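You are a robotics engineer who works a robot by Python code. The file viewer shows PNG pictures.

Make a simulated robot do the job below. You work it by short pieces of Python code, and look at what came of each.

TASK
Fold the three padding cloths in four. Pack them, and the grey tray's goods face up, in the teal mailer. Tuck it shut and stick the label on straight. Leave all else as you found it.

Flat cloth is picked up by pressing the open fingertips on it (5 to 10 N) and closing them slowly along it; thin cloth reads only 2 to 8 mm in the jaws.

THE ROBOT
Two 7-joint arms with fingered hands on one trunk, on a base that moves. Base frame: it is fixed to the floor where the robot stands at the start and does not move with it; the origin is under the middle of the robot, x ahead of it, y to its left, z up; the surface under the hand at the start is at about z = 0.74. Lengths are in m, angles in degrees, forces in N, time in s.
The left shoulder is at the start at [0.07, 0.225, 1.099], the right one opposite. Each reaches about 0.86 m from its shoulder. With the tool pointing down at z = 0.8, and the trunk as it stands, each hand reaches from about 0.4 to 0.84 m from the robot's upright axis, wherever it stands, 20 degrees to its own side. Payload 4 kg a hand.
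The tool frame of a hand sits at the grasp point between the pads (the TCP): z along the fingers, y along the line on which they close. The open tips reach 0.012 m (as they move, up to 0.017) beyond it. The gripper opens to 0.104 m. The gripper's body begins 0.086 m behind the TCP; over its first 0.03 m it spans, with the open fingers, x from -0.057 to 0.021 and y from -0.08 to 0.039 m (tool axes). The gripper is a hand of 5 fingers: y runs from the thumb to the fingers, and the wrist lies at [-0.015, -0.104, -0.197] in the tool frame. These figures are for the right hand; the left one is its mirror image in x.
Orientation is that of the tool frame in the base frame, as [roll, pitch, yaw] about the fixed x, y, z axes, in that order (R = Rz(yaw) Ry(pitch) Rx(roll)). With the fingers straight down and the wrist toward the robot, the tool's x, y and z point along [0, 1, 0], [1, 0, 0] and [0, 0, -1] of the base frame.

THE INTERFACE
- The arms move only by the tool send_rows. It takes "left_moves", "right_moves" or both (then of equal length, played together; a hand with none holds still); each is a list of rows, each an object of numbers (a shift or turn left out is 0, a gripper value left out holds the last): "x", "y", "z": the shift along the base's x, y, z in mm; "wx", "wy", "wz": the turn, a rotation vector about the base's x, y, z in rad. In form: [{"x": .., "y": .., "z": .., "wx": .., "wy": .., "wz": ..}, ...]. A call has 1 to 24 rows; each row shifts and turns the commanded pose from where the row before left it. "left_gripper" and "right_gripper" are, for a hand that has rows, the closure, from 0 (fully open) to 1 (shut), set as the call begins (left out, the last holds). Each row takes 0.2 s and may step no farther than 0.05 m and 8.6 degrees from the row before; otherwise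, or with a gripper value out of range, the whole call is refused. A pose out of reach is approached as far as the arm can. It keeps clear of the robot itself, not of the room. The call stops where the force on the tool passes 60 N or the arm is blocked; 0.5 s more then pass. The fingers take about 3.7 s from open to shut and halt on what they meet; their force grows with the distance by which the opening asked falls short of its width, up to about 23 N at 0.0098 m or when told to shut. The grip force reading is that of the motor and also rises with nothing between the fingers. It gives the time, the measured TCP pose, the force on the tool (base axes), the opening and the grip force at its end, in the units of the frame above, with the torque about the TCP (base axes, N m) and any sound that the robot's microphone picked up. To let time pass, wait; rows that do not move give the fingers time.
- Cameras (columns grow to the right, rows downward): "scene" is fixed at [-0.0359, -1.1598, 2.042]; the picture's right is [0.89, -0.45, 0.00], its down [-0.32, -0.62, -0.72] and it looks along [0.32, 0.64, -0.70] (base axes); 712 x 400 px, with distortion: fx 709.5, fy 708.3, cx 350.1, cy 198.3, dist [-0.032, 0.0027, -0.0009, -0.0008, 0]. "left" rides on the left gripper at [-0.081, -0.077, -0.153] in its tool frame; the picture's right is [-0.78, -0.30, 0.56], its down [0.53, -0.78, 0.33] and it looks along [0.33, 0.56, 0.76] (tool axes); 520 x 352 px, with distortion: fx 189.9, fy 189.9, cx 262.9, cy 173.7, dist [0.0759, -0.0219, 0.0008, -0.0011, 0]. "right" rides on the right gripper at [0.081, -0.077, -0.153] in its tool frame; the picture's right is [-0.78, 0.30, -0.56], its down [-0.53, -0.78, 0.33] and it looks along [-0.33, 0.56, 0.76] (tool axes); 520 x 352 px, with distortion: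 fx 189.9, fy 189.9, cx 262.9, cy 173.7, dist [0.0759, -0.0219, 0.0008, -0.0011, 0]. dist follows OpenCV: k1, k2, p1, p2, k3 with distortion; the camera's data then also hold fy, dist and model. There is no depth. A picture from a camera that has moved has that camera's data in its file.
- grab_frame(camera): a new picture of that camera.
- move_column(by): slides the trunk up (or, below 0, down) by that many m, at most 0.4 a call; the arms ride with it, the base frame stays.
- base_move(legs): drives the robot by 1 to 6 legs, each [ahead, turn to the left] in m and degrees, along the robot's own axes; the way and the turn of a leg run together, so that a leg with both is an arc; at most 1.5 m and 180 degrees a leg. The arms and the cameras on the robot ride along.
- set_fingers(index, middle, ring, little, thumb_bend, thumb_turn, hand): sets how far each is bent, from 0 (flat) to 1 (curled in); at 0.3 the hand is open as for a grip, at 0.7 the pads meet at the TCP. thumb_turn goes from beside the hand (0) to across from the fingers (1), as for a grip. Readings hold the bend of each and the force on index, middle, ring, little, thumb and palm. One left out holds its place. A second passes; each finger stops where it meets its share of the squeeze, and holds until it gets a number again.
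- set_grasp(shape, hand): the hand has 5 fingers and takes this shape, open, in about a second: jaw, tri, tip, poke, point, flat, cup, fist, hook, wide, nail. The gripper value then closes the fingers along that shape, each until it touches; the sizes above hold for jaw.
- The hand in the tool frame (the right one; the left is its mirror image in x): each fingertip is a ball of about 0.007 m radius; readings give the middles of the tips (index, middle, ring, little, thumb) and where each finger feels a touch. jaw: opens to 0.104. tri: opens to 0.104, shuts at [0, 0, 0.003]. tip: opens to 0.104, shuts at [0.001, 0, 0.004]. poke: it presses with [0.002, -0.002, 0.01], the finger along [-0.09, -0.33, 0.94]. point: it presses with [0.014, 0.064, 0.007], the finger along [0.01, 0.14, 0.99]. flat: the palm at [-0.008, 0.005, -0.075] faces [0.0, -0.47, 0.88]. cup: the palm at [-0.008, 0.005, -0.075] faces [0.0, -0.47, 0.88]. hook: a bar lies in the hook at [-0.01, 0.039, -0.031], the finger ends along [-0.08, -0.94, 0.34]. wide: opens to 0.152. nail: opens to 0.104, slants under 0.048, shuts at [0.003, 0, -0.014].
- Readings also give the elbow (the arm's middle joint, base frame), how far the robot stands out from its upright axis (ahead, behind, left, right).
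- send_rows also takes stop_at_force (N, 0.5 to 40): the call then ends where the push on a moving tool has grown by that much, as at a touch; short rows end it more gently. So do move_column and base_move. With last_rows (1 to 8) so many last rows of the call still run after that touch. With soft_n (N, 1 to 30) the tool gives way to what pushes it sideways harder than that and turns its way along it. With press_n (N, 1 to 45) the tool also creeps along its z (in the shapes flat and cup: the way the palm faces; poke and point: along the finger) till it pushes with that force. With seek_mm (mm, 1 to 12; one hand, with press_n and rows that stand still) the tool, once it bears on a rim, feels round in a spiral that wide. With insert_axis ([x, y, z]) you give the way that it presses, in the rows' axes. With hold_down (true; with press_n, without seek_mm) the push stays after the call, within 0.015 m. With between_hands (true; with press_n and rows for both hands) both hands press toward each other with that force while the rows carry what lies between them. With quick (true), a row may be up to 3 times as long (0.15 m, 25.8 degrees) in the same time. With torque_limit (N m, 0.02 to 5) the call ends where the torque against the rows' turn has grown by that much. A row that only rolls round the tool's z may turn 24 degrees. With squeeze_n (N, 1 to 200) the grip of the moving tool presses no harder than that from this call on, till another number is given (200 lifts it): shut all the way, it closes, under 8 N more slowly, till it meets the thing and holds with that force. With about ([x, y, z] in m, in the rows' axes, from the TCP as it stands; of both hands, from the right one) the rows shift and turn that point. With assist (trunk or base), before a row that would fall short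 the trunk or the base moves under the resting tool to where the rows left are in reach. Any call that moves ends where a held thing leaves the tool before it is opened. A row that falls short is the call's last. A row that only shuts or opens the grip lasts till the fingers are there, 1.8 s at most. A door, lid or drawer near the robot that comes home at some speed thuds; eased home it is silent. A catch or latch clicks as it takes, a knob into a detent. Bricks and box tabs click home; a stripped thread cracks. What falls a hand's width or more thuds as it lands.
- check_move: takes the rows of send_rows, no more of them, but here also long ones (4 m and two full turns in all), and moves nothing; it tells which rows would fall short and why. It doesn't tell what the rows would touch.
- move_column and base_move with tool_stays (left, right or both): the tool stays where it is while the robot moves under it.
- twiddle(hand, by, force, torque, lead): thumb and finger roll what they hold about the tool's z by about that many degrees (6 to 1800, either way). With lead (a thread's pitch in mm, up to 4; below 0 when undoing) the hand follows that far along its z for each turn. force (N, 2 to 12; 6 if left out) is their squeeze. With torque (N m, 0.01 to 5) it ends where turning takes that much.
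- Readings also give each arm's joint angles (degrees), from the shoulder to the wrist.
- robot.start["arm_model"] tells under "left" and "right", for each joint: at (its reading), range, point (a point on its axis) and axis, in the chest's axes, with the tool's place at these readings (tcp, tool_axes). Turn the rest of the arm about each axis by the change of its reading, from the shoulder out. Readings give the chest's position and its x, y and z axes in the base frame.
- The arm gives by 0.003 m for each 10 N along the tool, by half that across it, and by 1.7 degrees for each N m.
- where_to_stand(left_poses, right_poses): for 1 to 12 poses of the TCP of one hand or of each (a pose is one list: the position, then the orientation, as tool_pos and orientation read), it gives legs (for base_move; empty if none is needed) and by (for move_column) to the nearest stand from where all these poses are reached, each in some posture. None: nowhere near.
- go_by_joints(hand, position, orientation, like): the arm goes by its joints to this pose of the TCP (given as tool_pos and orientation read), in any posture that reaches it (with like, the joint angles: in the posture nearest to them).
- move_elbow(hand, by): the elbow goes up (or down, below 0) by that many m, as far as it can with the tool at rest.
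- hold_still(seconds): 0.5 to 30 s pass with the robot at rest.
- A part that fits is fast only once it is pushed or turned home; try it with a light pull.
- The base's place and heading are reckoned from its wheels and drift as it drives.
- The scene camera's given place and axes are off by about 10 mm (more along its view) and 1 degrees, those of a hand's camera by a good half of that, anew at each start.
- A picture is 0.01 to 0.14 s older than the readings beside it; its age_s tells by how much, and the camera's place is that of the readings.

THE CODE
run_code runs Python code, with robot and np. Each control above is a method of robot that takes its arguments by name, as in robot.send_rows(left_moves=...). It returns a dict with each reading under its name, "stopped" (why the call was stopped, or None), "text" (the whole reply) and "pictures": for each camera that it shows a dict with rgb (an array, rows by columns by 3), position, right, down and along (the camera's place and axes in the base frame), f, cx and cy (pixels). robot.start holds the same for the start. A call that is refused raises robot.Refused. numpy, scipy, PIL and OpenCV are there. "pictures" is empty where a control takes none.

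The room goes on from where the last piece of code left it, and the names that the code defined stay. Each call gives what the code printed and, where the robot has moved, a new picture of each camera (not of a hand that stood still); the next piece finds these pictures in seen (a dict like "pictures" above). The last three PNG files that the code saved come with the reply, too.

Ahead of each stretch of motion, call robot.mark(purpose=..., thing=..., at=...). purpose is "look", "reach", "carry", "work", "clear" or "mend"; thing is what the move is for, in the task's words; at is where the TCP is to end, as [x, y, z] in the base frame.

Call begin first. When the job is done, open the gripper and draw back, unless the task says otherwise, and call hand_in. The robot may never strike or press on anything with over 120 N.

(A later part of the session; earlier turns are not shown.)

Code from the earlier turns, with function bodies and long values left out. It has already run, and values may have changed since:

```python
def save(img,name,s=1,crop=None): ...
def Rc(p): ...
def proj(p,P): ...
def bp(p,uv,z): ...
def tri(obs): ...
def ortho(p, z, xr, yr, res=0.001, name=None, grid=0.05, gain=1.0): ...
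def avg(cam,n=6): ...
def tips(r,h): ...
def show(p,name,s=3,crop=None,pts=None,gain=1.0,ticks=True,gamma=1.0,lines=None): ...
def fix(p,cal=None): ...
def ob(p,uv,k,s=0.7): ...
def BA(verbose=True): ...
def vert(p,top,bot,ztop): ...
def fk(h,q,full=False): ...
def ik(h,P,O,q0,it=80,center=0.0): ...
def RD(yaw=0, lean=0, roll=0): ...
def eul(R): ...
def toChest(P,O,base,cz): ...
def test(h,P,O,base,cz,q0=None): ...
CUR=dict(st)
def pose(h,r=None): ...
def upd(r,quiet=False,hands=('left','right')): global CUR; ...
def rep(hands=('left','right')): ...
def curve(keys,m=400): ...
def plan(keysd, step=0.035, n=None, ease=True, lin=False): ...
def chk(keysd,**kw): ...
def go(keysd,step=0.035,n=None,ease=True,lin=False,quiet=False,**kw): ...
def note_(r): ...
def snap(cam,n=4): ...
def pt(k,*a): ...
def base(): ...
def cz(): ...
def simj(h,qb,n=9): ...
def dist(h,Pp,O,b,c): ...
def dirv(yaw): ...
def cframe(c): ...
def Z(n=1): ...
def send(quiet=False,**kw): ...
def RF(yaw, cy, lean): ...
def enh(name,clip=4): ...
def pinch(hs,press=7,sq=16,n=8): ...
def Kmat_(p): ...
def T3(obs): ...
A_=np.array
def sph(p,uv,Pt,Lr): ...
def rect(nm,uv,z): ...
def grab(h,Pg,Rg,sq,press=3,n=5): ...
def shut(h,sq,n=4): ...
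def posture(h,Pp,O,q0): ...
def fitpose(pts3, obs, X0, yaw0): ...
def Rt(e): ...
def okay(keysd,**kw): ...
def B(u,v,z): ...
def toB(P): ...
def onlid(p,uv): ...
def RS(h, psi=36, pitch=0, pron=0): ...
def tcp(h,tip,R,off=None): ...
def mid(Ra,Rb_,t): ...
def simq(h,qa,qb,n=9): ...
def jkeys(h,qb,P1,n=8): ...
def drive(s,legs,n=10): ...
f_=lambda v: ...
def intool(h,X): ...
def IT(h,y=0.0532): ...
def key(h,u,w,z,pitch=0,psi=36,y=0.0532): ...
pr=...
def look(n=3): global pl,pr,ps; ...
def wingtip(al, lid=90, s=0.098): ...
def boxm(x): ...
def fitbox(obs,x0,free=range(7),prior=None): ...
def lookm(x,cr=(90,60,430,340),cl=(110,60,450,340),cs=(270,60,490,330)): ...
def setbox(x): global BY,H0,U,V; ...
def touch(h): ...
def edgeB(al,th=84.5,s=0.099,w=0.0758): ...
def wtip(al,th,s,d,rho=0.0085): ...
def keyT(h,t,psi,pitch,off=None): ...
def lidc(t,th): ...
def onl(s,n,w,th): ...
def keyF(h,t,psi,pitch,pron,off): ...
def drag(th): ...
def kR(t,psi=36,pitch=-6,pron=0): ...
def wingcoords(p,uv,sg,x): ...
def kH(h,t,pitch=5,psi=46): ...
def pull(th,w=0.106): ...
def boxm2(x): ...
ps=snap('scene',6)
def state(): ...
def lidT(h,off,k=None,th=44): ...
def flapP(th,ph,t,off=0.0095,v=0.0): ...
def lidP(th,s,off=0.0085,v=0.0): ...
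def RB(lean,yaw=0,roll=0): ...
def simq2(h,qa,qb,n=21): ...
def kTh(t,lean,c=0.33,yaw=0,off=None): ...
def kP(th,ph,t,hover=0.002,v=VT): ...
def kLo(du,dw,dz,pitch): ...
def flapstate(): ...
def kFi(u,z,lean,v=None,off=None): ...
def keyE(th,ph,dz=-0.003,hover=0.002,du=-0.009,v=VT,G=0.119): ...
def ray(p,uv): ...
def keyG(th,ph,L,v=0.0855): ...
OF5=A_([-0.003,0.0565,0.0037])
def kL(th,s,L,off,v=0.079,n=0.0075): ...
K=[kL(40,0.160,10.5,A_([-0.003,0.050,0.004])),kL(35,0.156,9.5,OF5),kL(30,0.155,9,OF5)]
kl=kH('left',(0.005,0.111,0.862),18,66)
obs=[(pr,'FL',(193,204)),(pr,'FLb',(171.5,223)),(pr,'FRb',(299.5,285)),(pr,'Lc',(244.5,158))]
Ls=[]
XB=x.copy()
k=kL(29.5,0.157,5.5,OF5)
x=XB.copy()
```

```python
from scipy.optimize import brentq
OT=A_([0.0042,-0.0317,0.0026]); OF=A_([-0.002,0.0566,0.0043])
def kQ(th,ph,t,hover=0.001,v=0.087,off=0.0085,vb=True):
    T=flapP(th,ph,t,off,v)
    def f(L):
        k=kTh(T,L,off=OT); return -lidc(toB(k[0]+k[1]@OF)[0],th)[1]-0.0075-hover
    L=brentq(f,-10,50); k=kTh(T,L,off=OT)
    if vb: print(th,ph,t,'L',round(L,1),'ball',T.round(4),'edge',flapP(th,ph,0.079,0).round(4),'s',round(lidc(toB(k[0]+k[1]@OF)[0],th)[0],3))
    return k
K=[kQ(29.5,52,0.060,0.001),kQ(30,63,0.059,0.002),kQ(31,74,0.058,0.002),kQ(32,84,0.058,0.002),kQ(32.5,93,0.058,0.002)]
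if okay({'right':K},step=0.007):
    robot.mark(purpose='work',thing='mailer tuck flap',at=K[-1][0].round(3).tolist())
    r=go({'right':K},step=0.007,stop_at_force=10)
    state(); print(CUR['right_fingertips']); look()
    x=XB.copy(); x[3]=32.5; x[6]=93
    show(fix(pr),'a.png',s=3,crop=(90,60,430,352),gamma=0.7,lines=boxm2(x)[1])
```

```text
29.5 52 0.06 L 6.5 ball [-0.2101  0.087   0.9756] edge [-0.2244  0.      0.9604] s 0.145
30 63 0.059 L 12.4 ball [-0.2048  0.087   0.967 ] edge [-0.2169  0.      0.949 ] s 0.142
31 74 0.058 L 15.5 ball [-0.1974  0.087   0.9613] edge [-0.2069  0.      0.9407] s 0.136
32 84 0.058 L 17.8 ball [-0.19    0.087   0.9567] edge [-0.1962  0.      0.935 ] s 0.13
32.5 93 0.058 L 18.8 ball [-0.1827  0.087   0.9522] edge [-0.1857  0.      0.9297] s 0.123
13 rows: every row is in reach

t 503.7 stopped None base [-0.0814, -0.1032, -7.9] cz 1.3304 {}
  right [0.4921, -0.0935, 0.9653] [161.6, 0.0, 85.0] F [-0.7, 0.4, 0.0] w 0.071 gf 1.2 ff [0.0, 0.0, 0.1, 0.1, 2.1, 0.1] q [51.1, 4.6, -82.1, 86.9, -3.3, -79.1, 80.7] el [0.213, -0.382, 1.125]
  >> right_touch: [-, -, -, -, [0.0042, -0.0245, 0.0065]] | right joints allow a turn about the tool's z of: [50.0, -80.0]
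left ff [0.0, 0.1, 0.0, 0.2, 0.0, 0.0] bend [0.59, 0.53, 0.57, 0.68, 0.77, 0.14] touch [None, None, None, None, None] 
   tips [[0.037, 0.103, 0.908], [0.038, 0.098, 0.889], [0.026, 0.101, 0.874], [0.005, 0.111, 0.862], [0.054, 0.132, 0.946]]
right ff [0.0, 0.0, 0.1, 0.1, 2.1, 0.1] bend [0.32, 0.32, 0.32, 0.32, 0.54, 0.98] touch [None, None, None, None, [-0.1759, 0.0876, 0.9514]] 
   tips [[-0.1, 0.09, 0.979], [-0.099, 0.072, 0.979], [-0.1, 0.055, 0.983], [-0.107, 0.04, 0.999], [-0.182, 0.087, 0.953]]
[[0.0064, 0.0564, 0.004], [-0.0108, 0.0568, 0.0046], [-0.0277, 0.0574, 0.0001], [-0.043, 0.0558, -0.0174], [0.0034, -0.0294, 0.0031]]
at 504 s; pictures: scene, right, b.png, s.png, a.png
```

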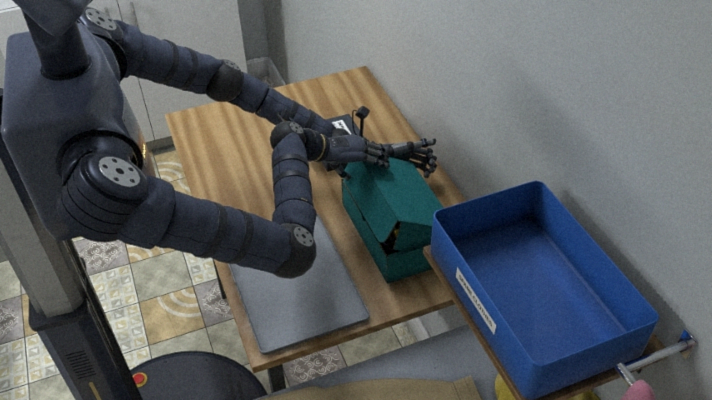

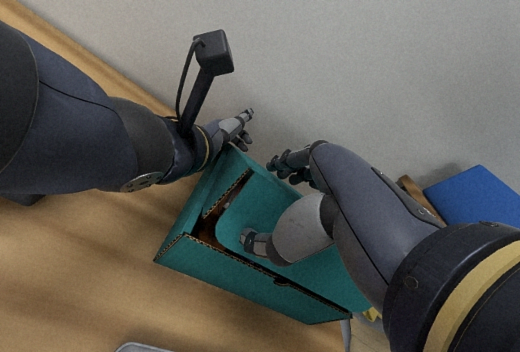

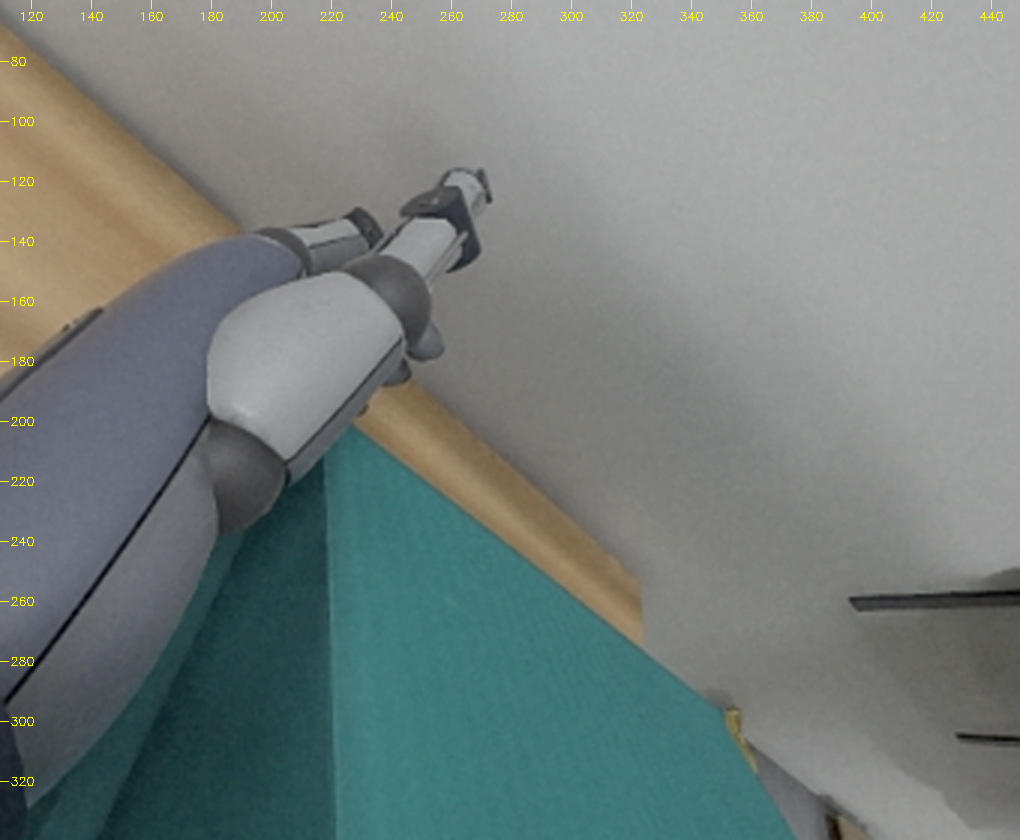

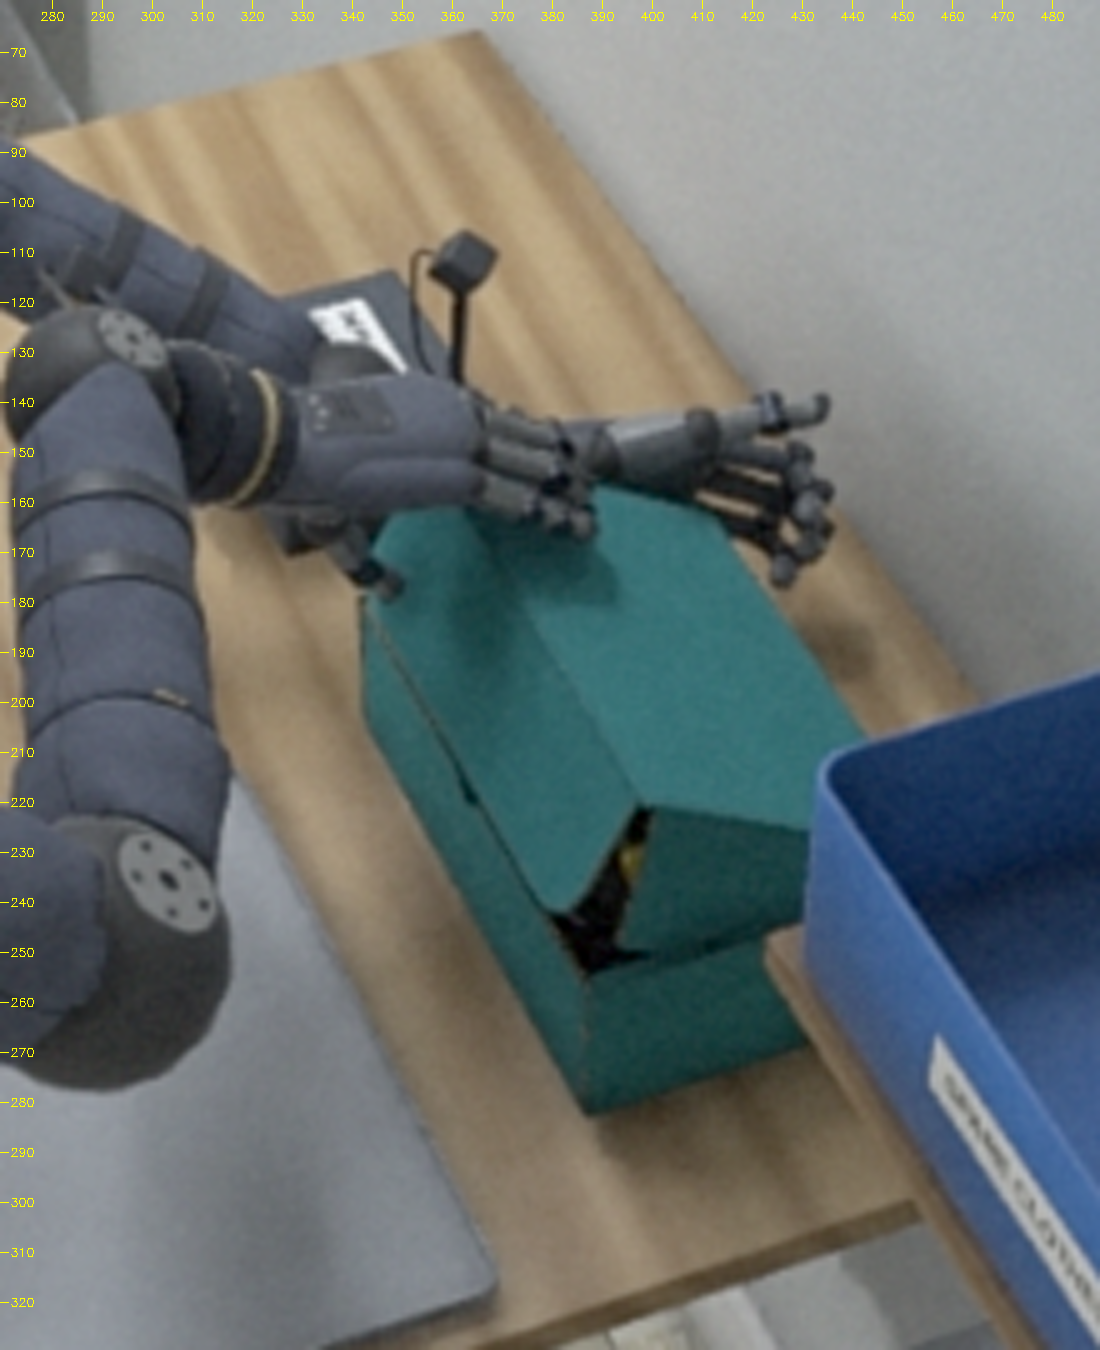

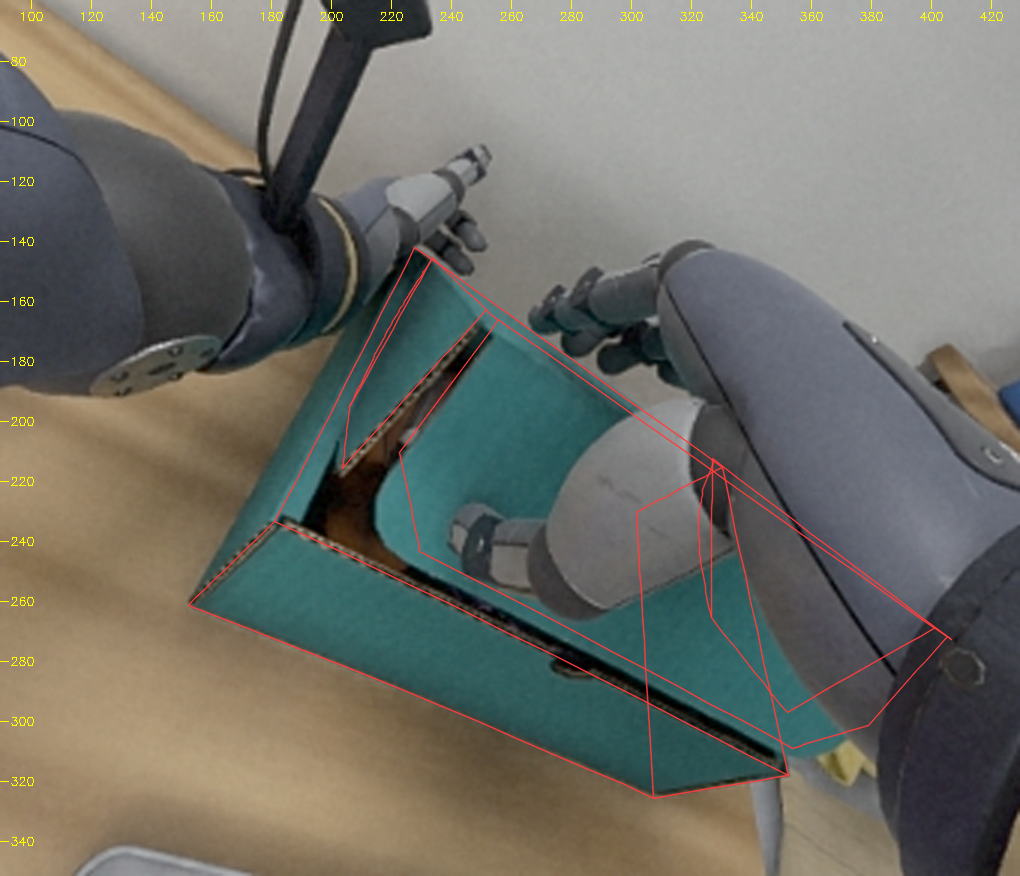

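```python
OT=A_([0.0034,-0.0297,0.0031])
K=[kQ(31.2,101,0.052,0.002),kQ(31,111,0.052,0.001)]
if okay({'right':K},step=0.006):
    robot.mark(purpose='work',thing='mailer tuck flap',at=K[-1][0].round(3).tolist())
    r=go({'right':K},step=0.006,stop_at_force=10)
    state(); print(CUR['right_fingertips']); look()
    x=XB.copy(); x[3]=31; x[6]=111
    show(fix(pr),'a.png',s=3,crop=(90,60,430,352),gamma=0.7,lines=boxm2(x)[1])
```

```text
31.2 101 0.052 L 15.6 ball [-0.1748  0.087   0.9493] edge [-0.1761  0.      0.921 ] s 0.112
31 111 0.052 L 13.9 ball [-0.1665  0.087   0.9449] edge [-0.1629  0.      0.9168] s 0.101
6 rows: every row is in reach

t 505.4 stopped None base [-0.0814, -0.1032, -7.9] cz 1.3299 {}
  right [0.5087, -0.0947, 0.9555] [165.8, -0.2, 84.9] F [-3.3, 0.3, 1.0] w 0.0669 gf 1.9 ff [0.0, 0.0, 0.1, 0.0, 2.9, 0.1] q [52.9, 3.2, -80.8, 81.2, 2.8, -75.6, 78.3] el [0.221, -0.375, 1.133]
  >> left_touch: [-, -, -, [0.0481, 0.0167, -0.0319], -] | right_touch: [-, -, -, -, [0.0037, -0.0198, 0.0057]] | right joints allow a turn about the tool's z of: [40.0, -70.0]
left ff [0.0, 0.0, 0.1, 1.4, 0.1, 0.0] bend [0.59, 0.53, 0.57, 0.67, 0.77, 0.14] touch [None, None, None, [0.0001, 0.1105, 0.8617], None] 
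   tips [[0.037, 0.103, 0.908], [0.038, 0.098, 0.89], [0.026, 0.101, 0.875], [0.005, 0.111, 0.861], [0.054, 0.132, 0.946]]
right ff [0.0, 0.0, 0.1, 0.0, 2.9, 0.1] bend [0.32, 0.32, 0.32, 0.32, 0.59, 0.98] touch [None, None, None, None, [-0.1558, 0.0873, 0.9451]] 
   tips [[-0.082, 0.09, 0.966], [-0.082, 0.072, 0.965], [-0.082, 0.056, 0.969], [-0.088, 0.04, 0.986], [-0.162, 0.088, 0.946]]
[[0.0064, 0.0564, 0.004], [-0.0108, 0.0568, 0.0046], [-0.0277, 0.0574, 0.0001], [-0.043, 0.0558, -0.0174], [0.0043, -0.0255, 0.0039]]
at 505 s; pictures: scene, right, b.png, s.png, a.png
```

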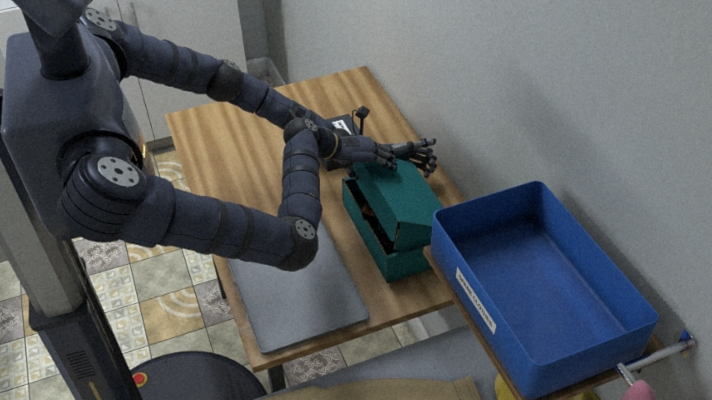

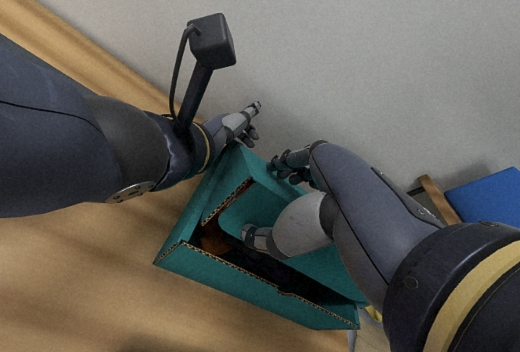

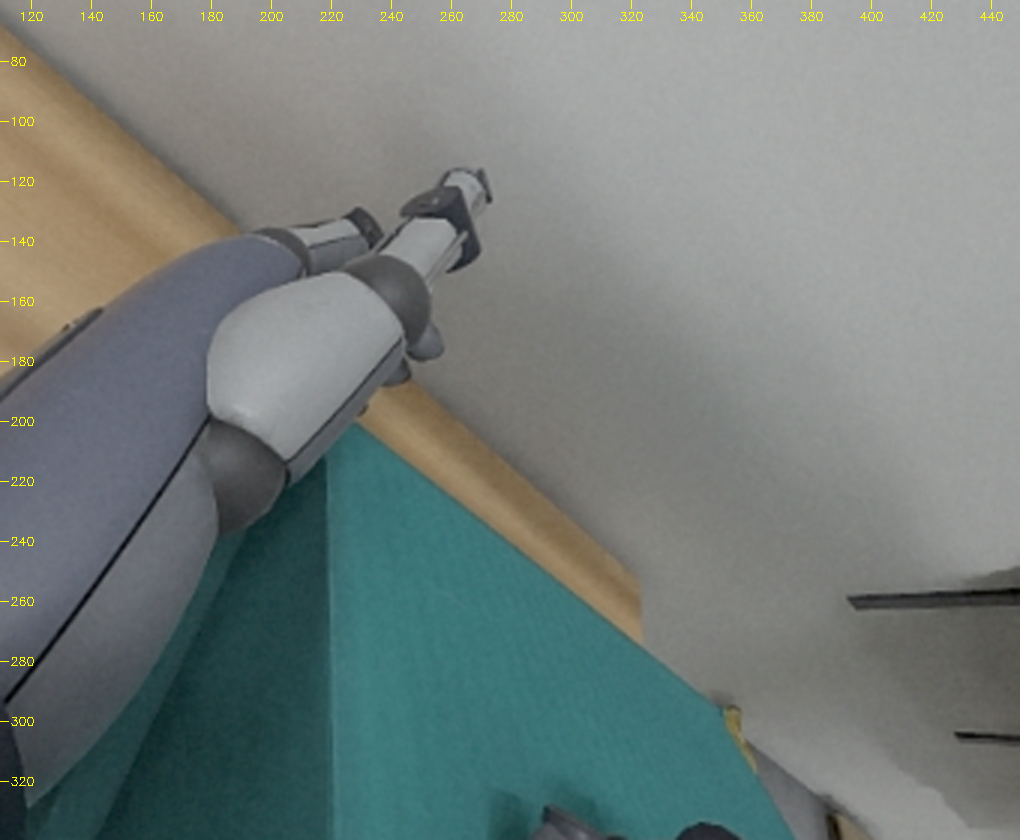

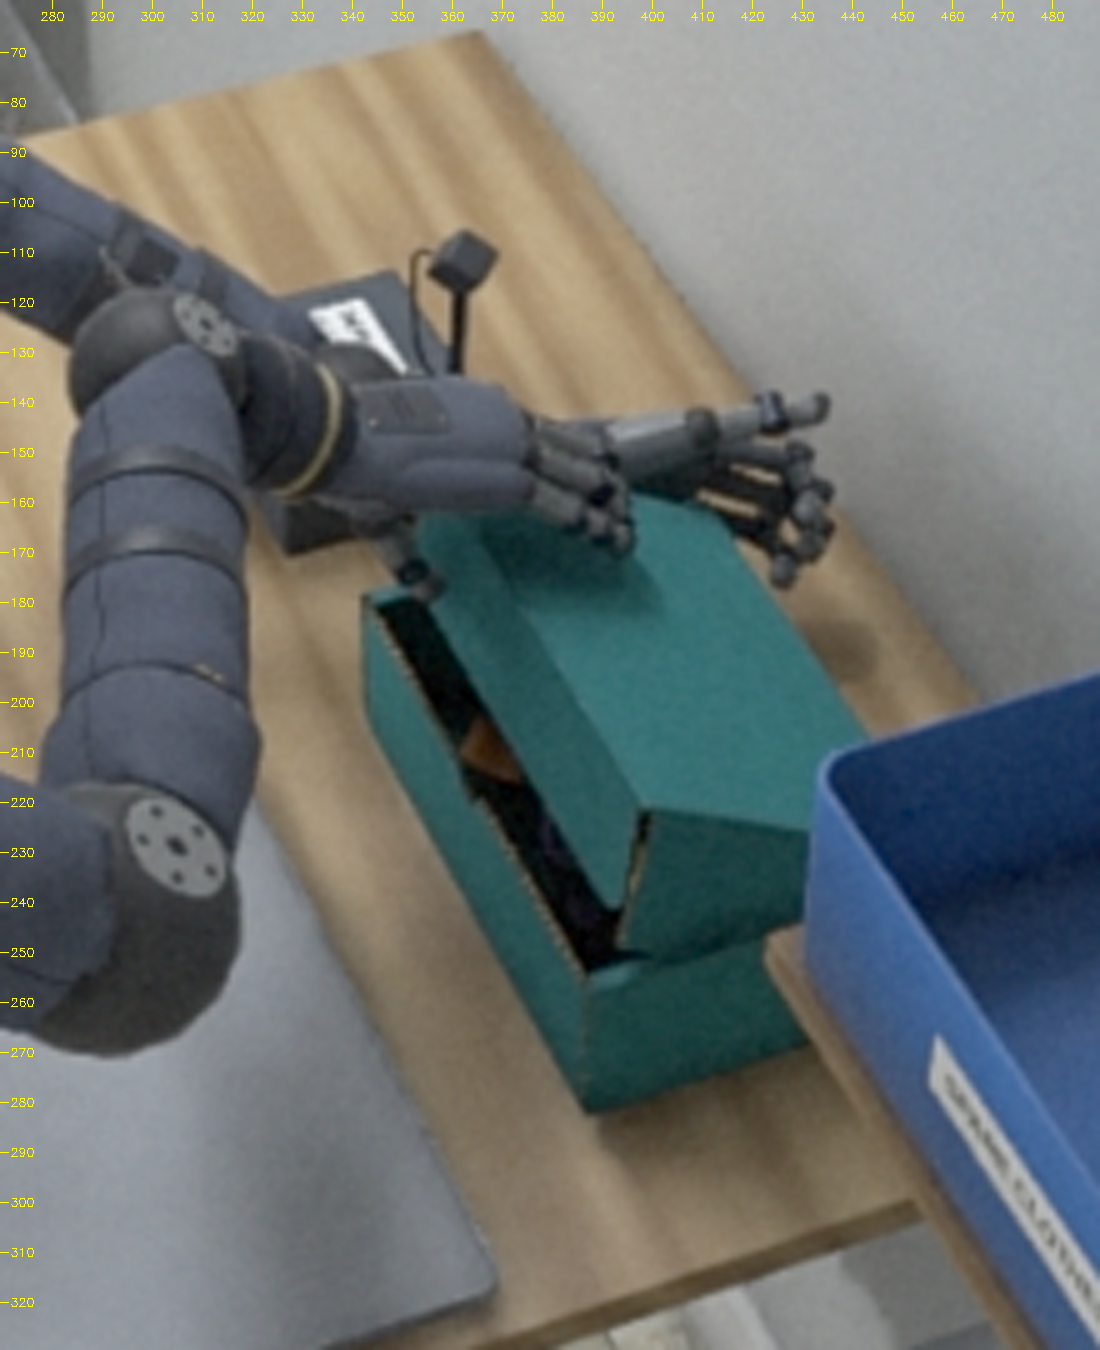

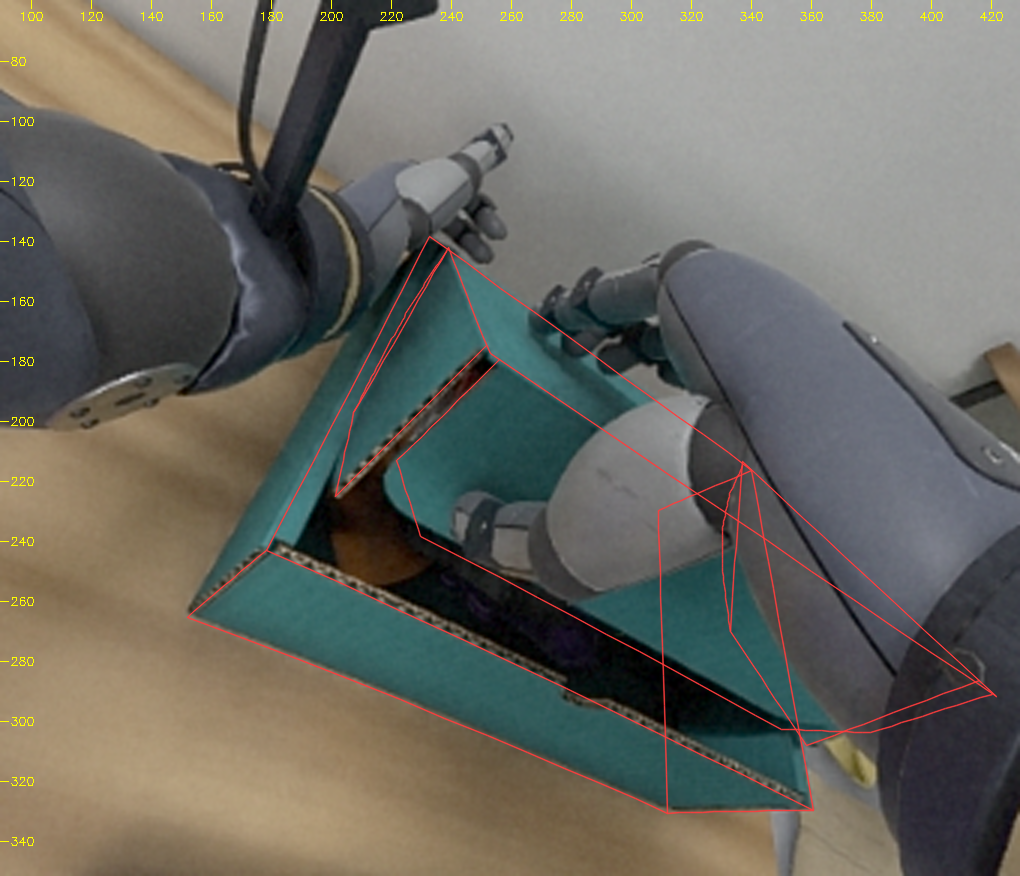

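```python
OT=A_([0.0043,-0.0255,0.0039])
K=[kQ(27,111,0.051,0.0),kQ(23.5,108.5,0.050,-0.0005),kQ(20.5,105,0.048,-0.0005)]
if okay({'right':K},step=0.006):
    robot.mark(purpose='work',thing='mailer tuck flap',at=K[-1][0].round(3).tolist())
    r=go({'right':K},step=0.006,stop_at_force=10)
    state(); print(CUR['right_fingertips']); look()
    x=XB.copy(); x[3]=20.5; x[6]=105
    show(fix(pr),'a.png',s=3,crop=(90,60,430,352),gamma=0.7,lines=boxm2(x)[1])
```

```text
27 111 0.051 L 18.4 ball [-0.1688  0.087   0.9342] edge [-0.1633  0.      0.9054] s 0.106
23.5 108.5 0.05 L 20.8 ball [-0.1724  0.087   0.9253] edge [-0.1665  0.      0.8957] s 0.107
20.5 105 0.048 L 22.4 ball [-0.176  0.087  0.919] edge [-0.1706  0.      0.8873] s 0.109
9 rows: every row is in reach

t 507.7 stopped None base [-0.0814, -0.1032, -7.9] cz 1.3299 {}
  right [0.495, -0.094, 0.9351] [157.0, 0.2, 85.3] F [1.9, 0.2, 6.0] w 0.0797 gf 4.2 ff [2.4, 3.4, 0.8, 0.0, 1.7, 0.0] q [48.5, 4.4, -85.7, 83.1, -11.2, -74.9, 86.0] el [0.203, -0.38, 1.112]
  >> left_touch: [-, -, -, [0.0481, 0.0174, -0.0332], -] | right_touch: [[0.0058, 0.0564, 0.0057], [-0.0103, 0.0563, 0.0066], [-0.0274, 0.054, 0.0042], -, [0.0028, -0.0296, 0.0038]] | right joints allow a turn about the tool's z of: [40.0, -90.0]
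left ff [0.0, 0.0, 0.0, 1.2, 0.0, 0.1] bend [0.59, 0.53, 0.57, 0.68, 0.77, 0.14] touch [None, None, None, [0.0003, 0.1118, 0.8612], None] 
   tips [[0.037, 0.103, 0.908], [0.038, 0.098, 0.889], [0.026, 0.101, 0.874], [0.004, 0.111, 0.861], [0.054, 0.132, 0.946]]
right ff [2.4, 3.4, 0.8, 0.0, 1.7, 0.0] bend [0.29, 0.3, 0.31, 0.32, 0.5, 0.98] touch [[-0.0976, 0.089, 0.9519], [-0.0973, 0.0729, 0.9511], [-0.1003, 0.0558, 0.9524], None, [-0.1775, 0.0857, 0.92]] 
   tips [[-0.095, 0.09, 0.957], [-0.095, 0.072, 0.955], [-0.098, 0.056, 0.957], [-0.107, 0.04, 0.973], [-0.184, 0.086, 0.921]]
[[0.0065, 0.0609, 0.0024], [-0.0109, 0.0599, 0.0034], [-0.0276, 0.0576, 0.0003], [-0.043, 0.0558, -0.0174], [0.0032, -0.0351, 0.0002]]
at 508 s; pictures: scene, right, b.png, s.png, a.png
```

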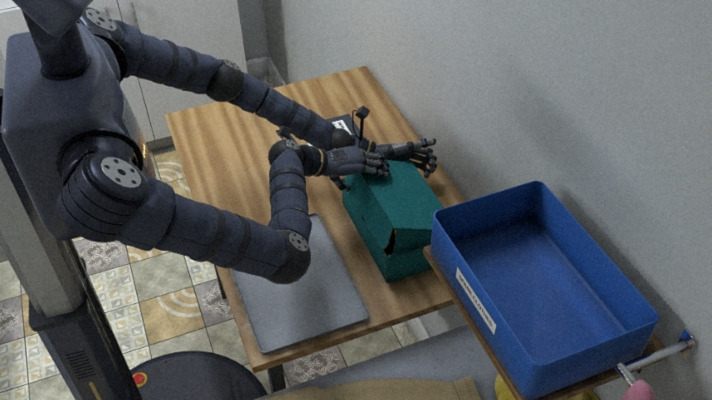

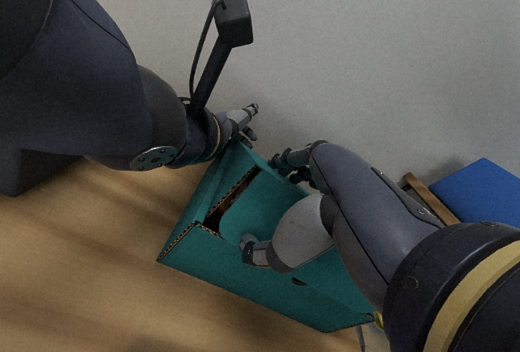

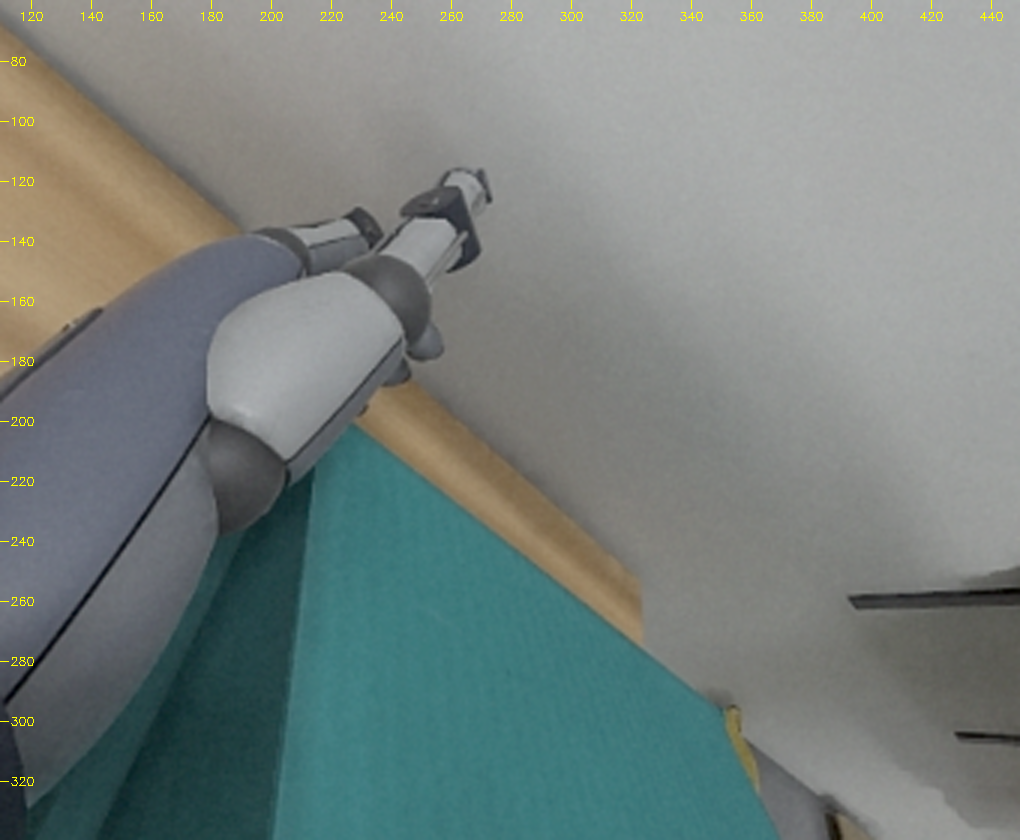

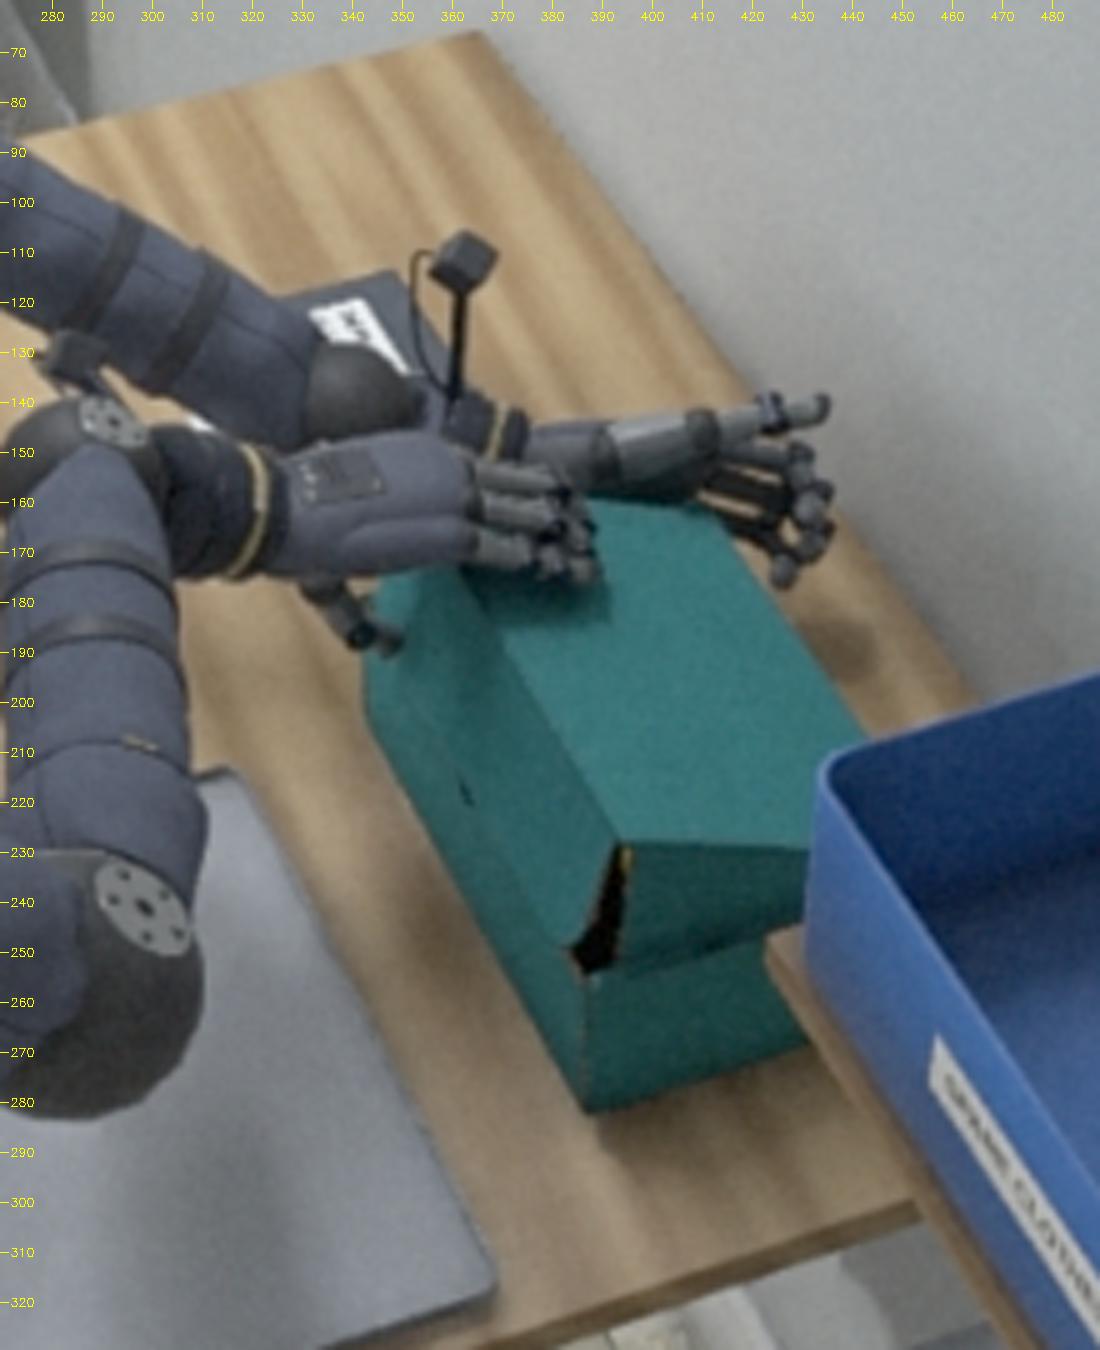

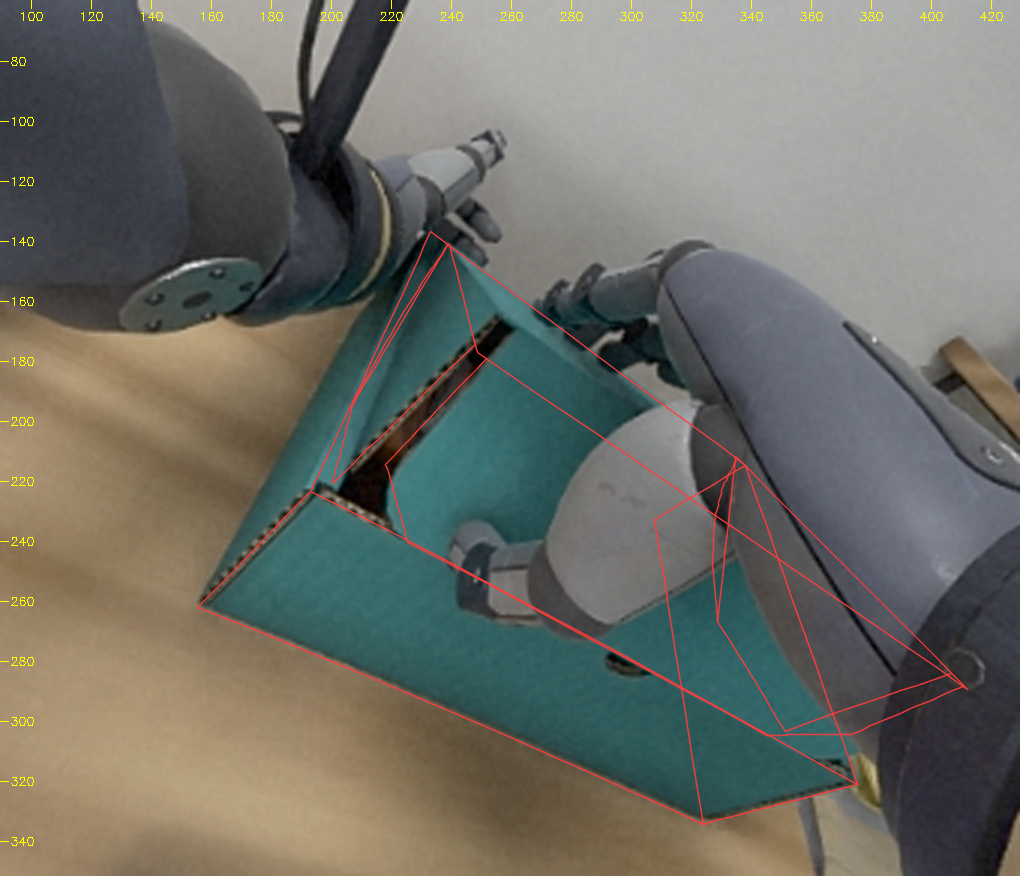

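```python
obs=[(pr,'FL',(194.5,221.5)),(pr,'FLb',(156,261)),(pr,'FRb',(324,333.5)),(pr,'FR',(375,320.5)),(pr,'Lc',(256.5,163.5))]
x=fitbox(obs,[XB[0],XB[1],XB[2],25,89,88,97],free=[0,1,2,3]); print(toB([x[0],x[1],0.905]))
show(fix(pr),'a.png',s=7,crop=(180,150,320,295),gamma=0.7)
show(fix(pr),'b.png',s=7,crop=(275,240,410,345),gamma=0.7)
show(fix(ps),'s.png',s=10,crop=(330,165,420,290),gamma=0.6)
```

```text
fit [ 0.6403 -0.19  ] [-5.1 24.4 89.  88.  97. ] res [-1.  -0.1 -0.  -0.7 -0.3  0.1  0.  -0.2  1.   0.8]
[[ 1.20e-03 -4.00e-04  9.05e-01]]
at 508 s; pictures: a.png, b.png, s.png
```

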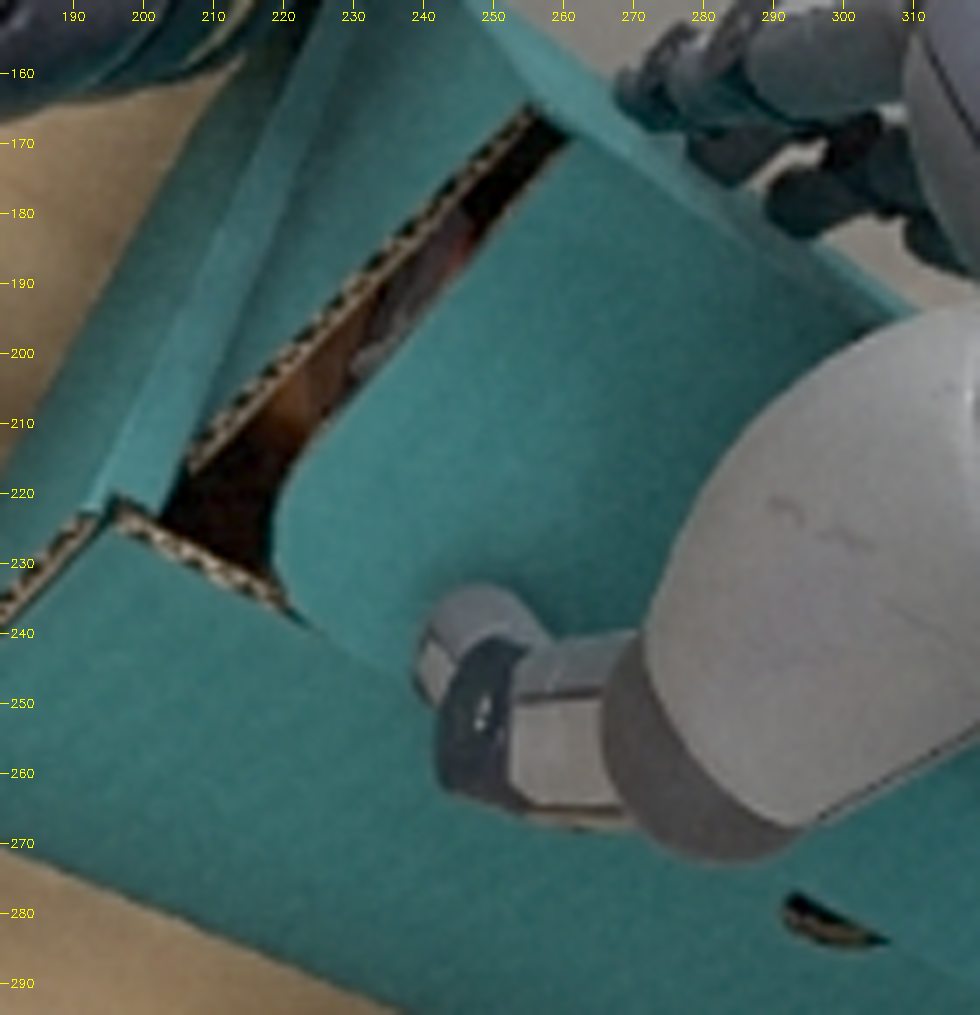

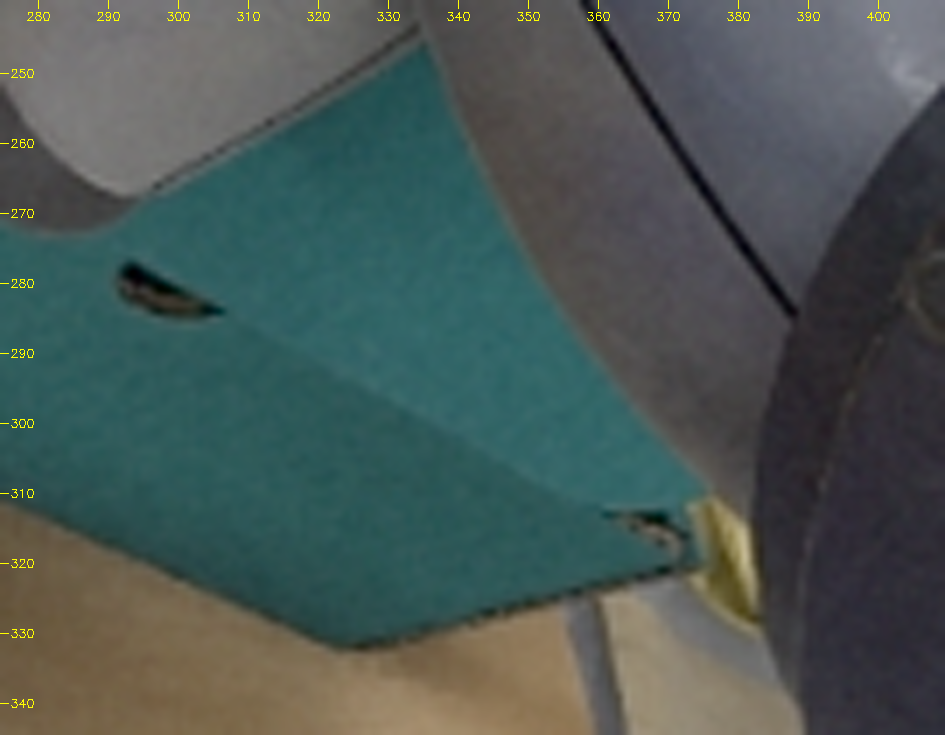

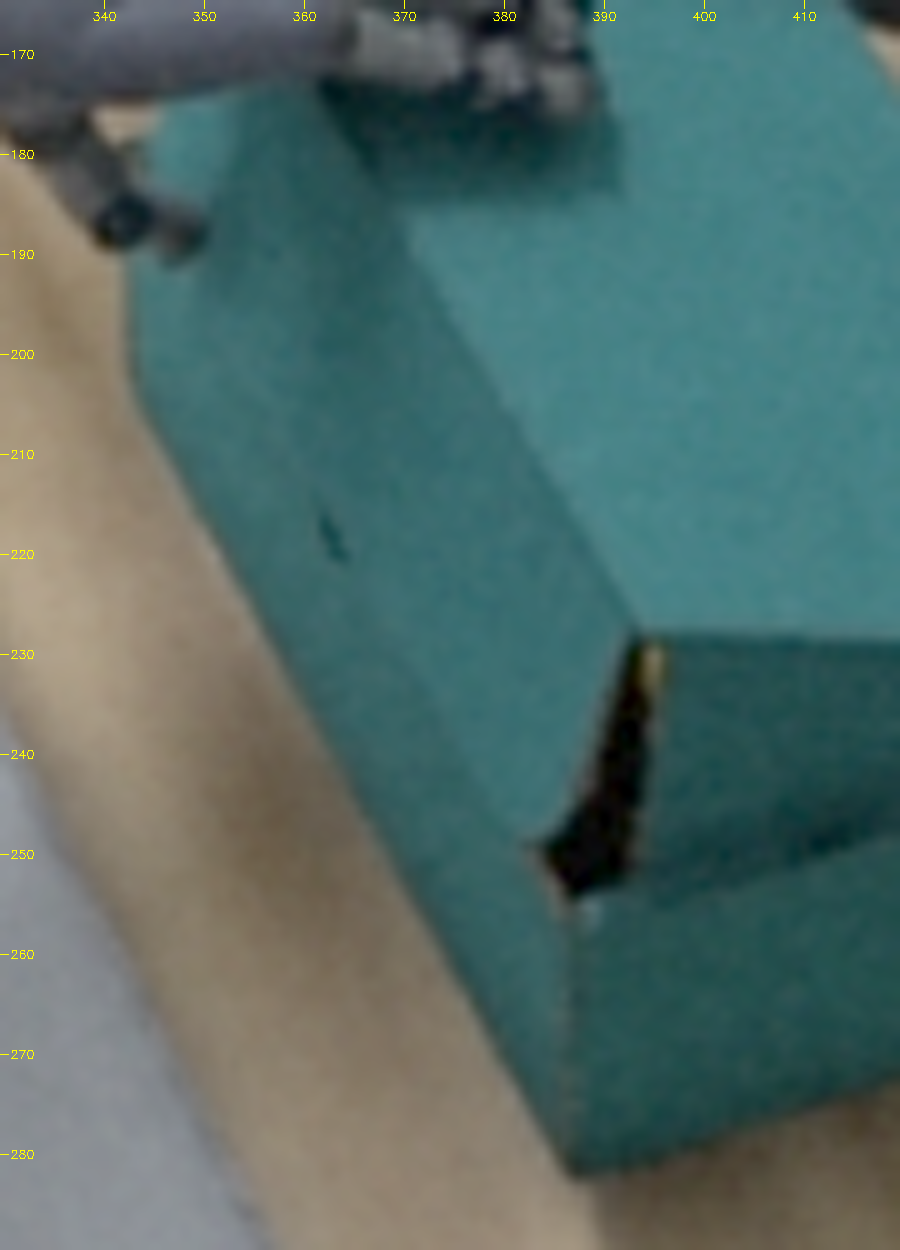

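```python
XB=x.copy(); setbox(XB)
OT=A_([0.0035,-0.034,0.001]); OF=A_([-0.002,0.058,0.004])
K=[kQ(27.5,101,0.055,0.001),kQ(28,110,0.052,0.001),kQ(28,119,0.051,0.001)]
if okay({'right':K},step=0.006):
    robot.mark(purpose='mend',thing='mailer tuck flap',at=K[-1][0].round(3).tolist())
    r=go({'right':K},step=0.006,stop_at_force=10)
    state(); print(CUR['right_fingertips'])
    b=toB(tips(CUR,'right'))[4]
    look()
    x=XB.copy(); x[3]=28; x[6]=119
    show(fix(pr),'a.png',s=3,crop=(90,60,430,352),gamma=0.7,lines=boxm2(x)[1])
```

```text
27.5 101 0.055 L 18.5 ball [-0.1781  0.087   0.935 ] edge [-0.1768  0.      0.9096] s 0.106
28 110 0.052 L 14.8 ball [-0.1693  0.087   0.9364] edge [-0.1646  0.      0.9085] s 0.095
28 119 0.051 L 12.3 ball [-0.1612  0.087   0.9355] edge [-0.1523  0.      0.9077] s 0.085
11 rows: every row is in reach

t 510.4 stopped None base [-0.0814, -0.1032, -7.9] cz 1.331 {}
  right [0.5169, -0.0949, 0.9421] [167.9, -0.1, 85.1] F [-4.0, -0.8, 2.5] w 0.0768 gf 3.7 ff [1.1, 2.4, 0.1, 0.0, 3.3, 0.0] q [52.7, 2.0, -80.2, 76.7, 4.7, -72.8, 76.8] el [0.222, -0.368, 1.134]
  >> left_touch: [-, -, -, [0.0493, 0.0185, -0.0322], -] | right_touch: [[0.0064, 0.0539, 0.0068], [-0.0113, 0.0546, 0.0069], -, -, [0.0031, -0.0283, 0.0014]] | right joints allow a turn about the tool's z of: [40.0, -70.0]
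left ff [0.0, 0.1, 0.1, 3.2, 0.0, 0.0] bend [0.59, 0.53, 0.57, 0.67, 0.77, 0.14] touch [None, None, None, [-0.0003, 0.1117, 0.8606], None] 
   tips [[0.036, 0.104, 0.909], [0.037, 0.099, 0.89], [0.024, 0.101, 0.876], [0.003, 0.112, 0.862], [0.052, 0.133, 0.947]]
right ff [1.1, 2.4, 0.1, 0.0, 3.3, 0.0] bend [0.32, 0.32, 0.32, 0.32, 0.5, 0.98] touch [[-0.0773, 0.0904, 0.9468], [-0.0765, 0.0727, 0.9468], None, None, [-0.1588, 0.0868, 0.9348]] 
   tips [[-0.075, 0.09, 0.951], [-0.075, 0.074, 0.951], [-0.076, 0.057, 0.954], [-0.08, 0.041, 0.971], [-0.164, 0.087, 0.934]]
[[0.0058, 0.0572, 0.0029], [-0.0105, 0.0566, 0.0034], [-0.0268, 0.0564, -0.0004], [-0.043, 0.0558, -0.0174], [0.0036, -0.0339, 0.0005]]
at 510 s; pictures: scene, right, b.png, s.png, a.png
```

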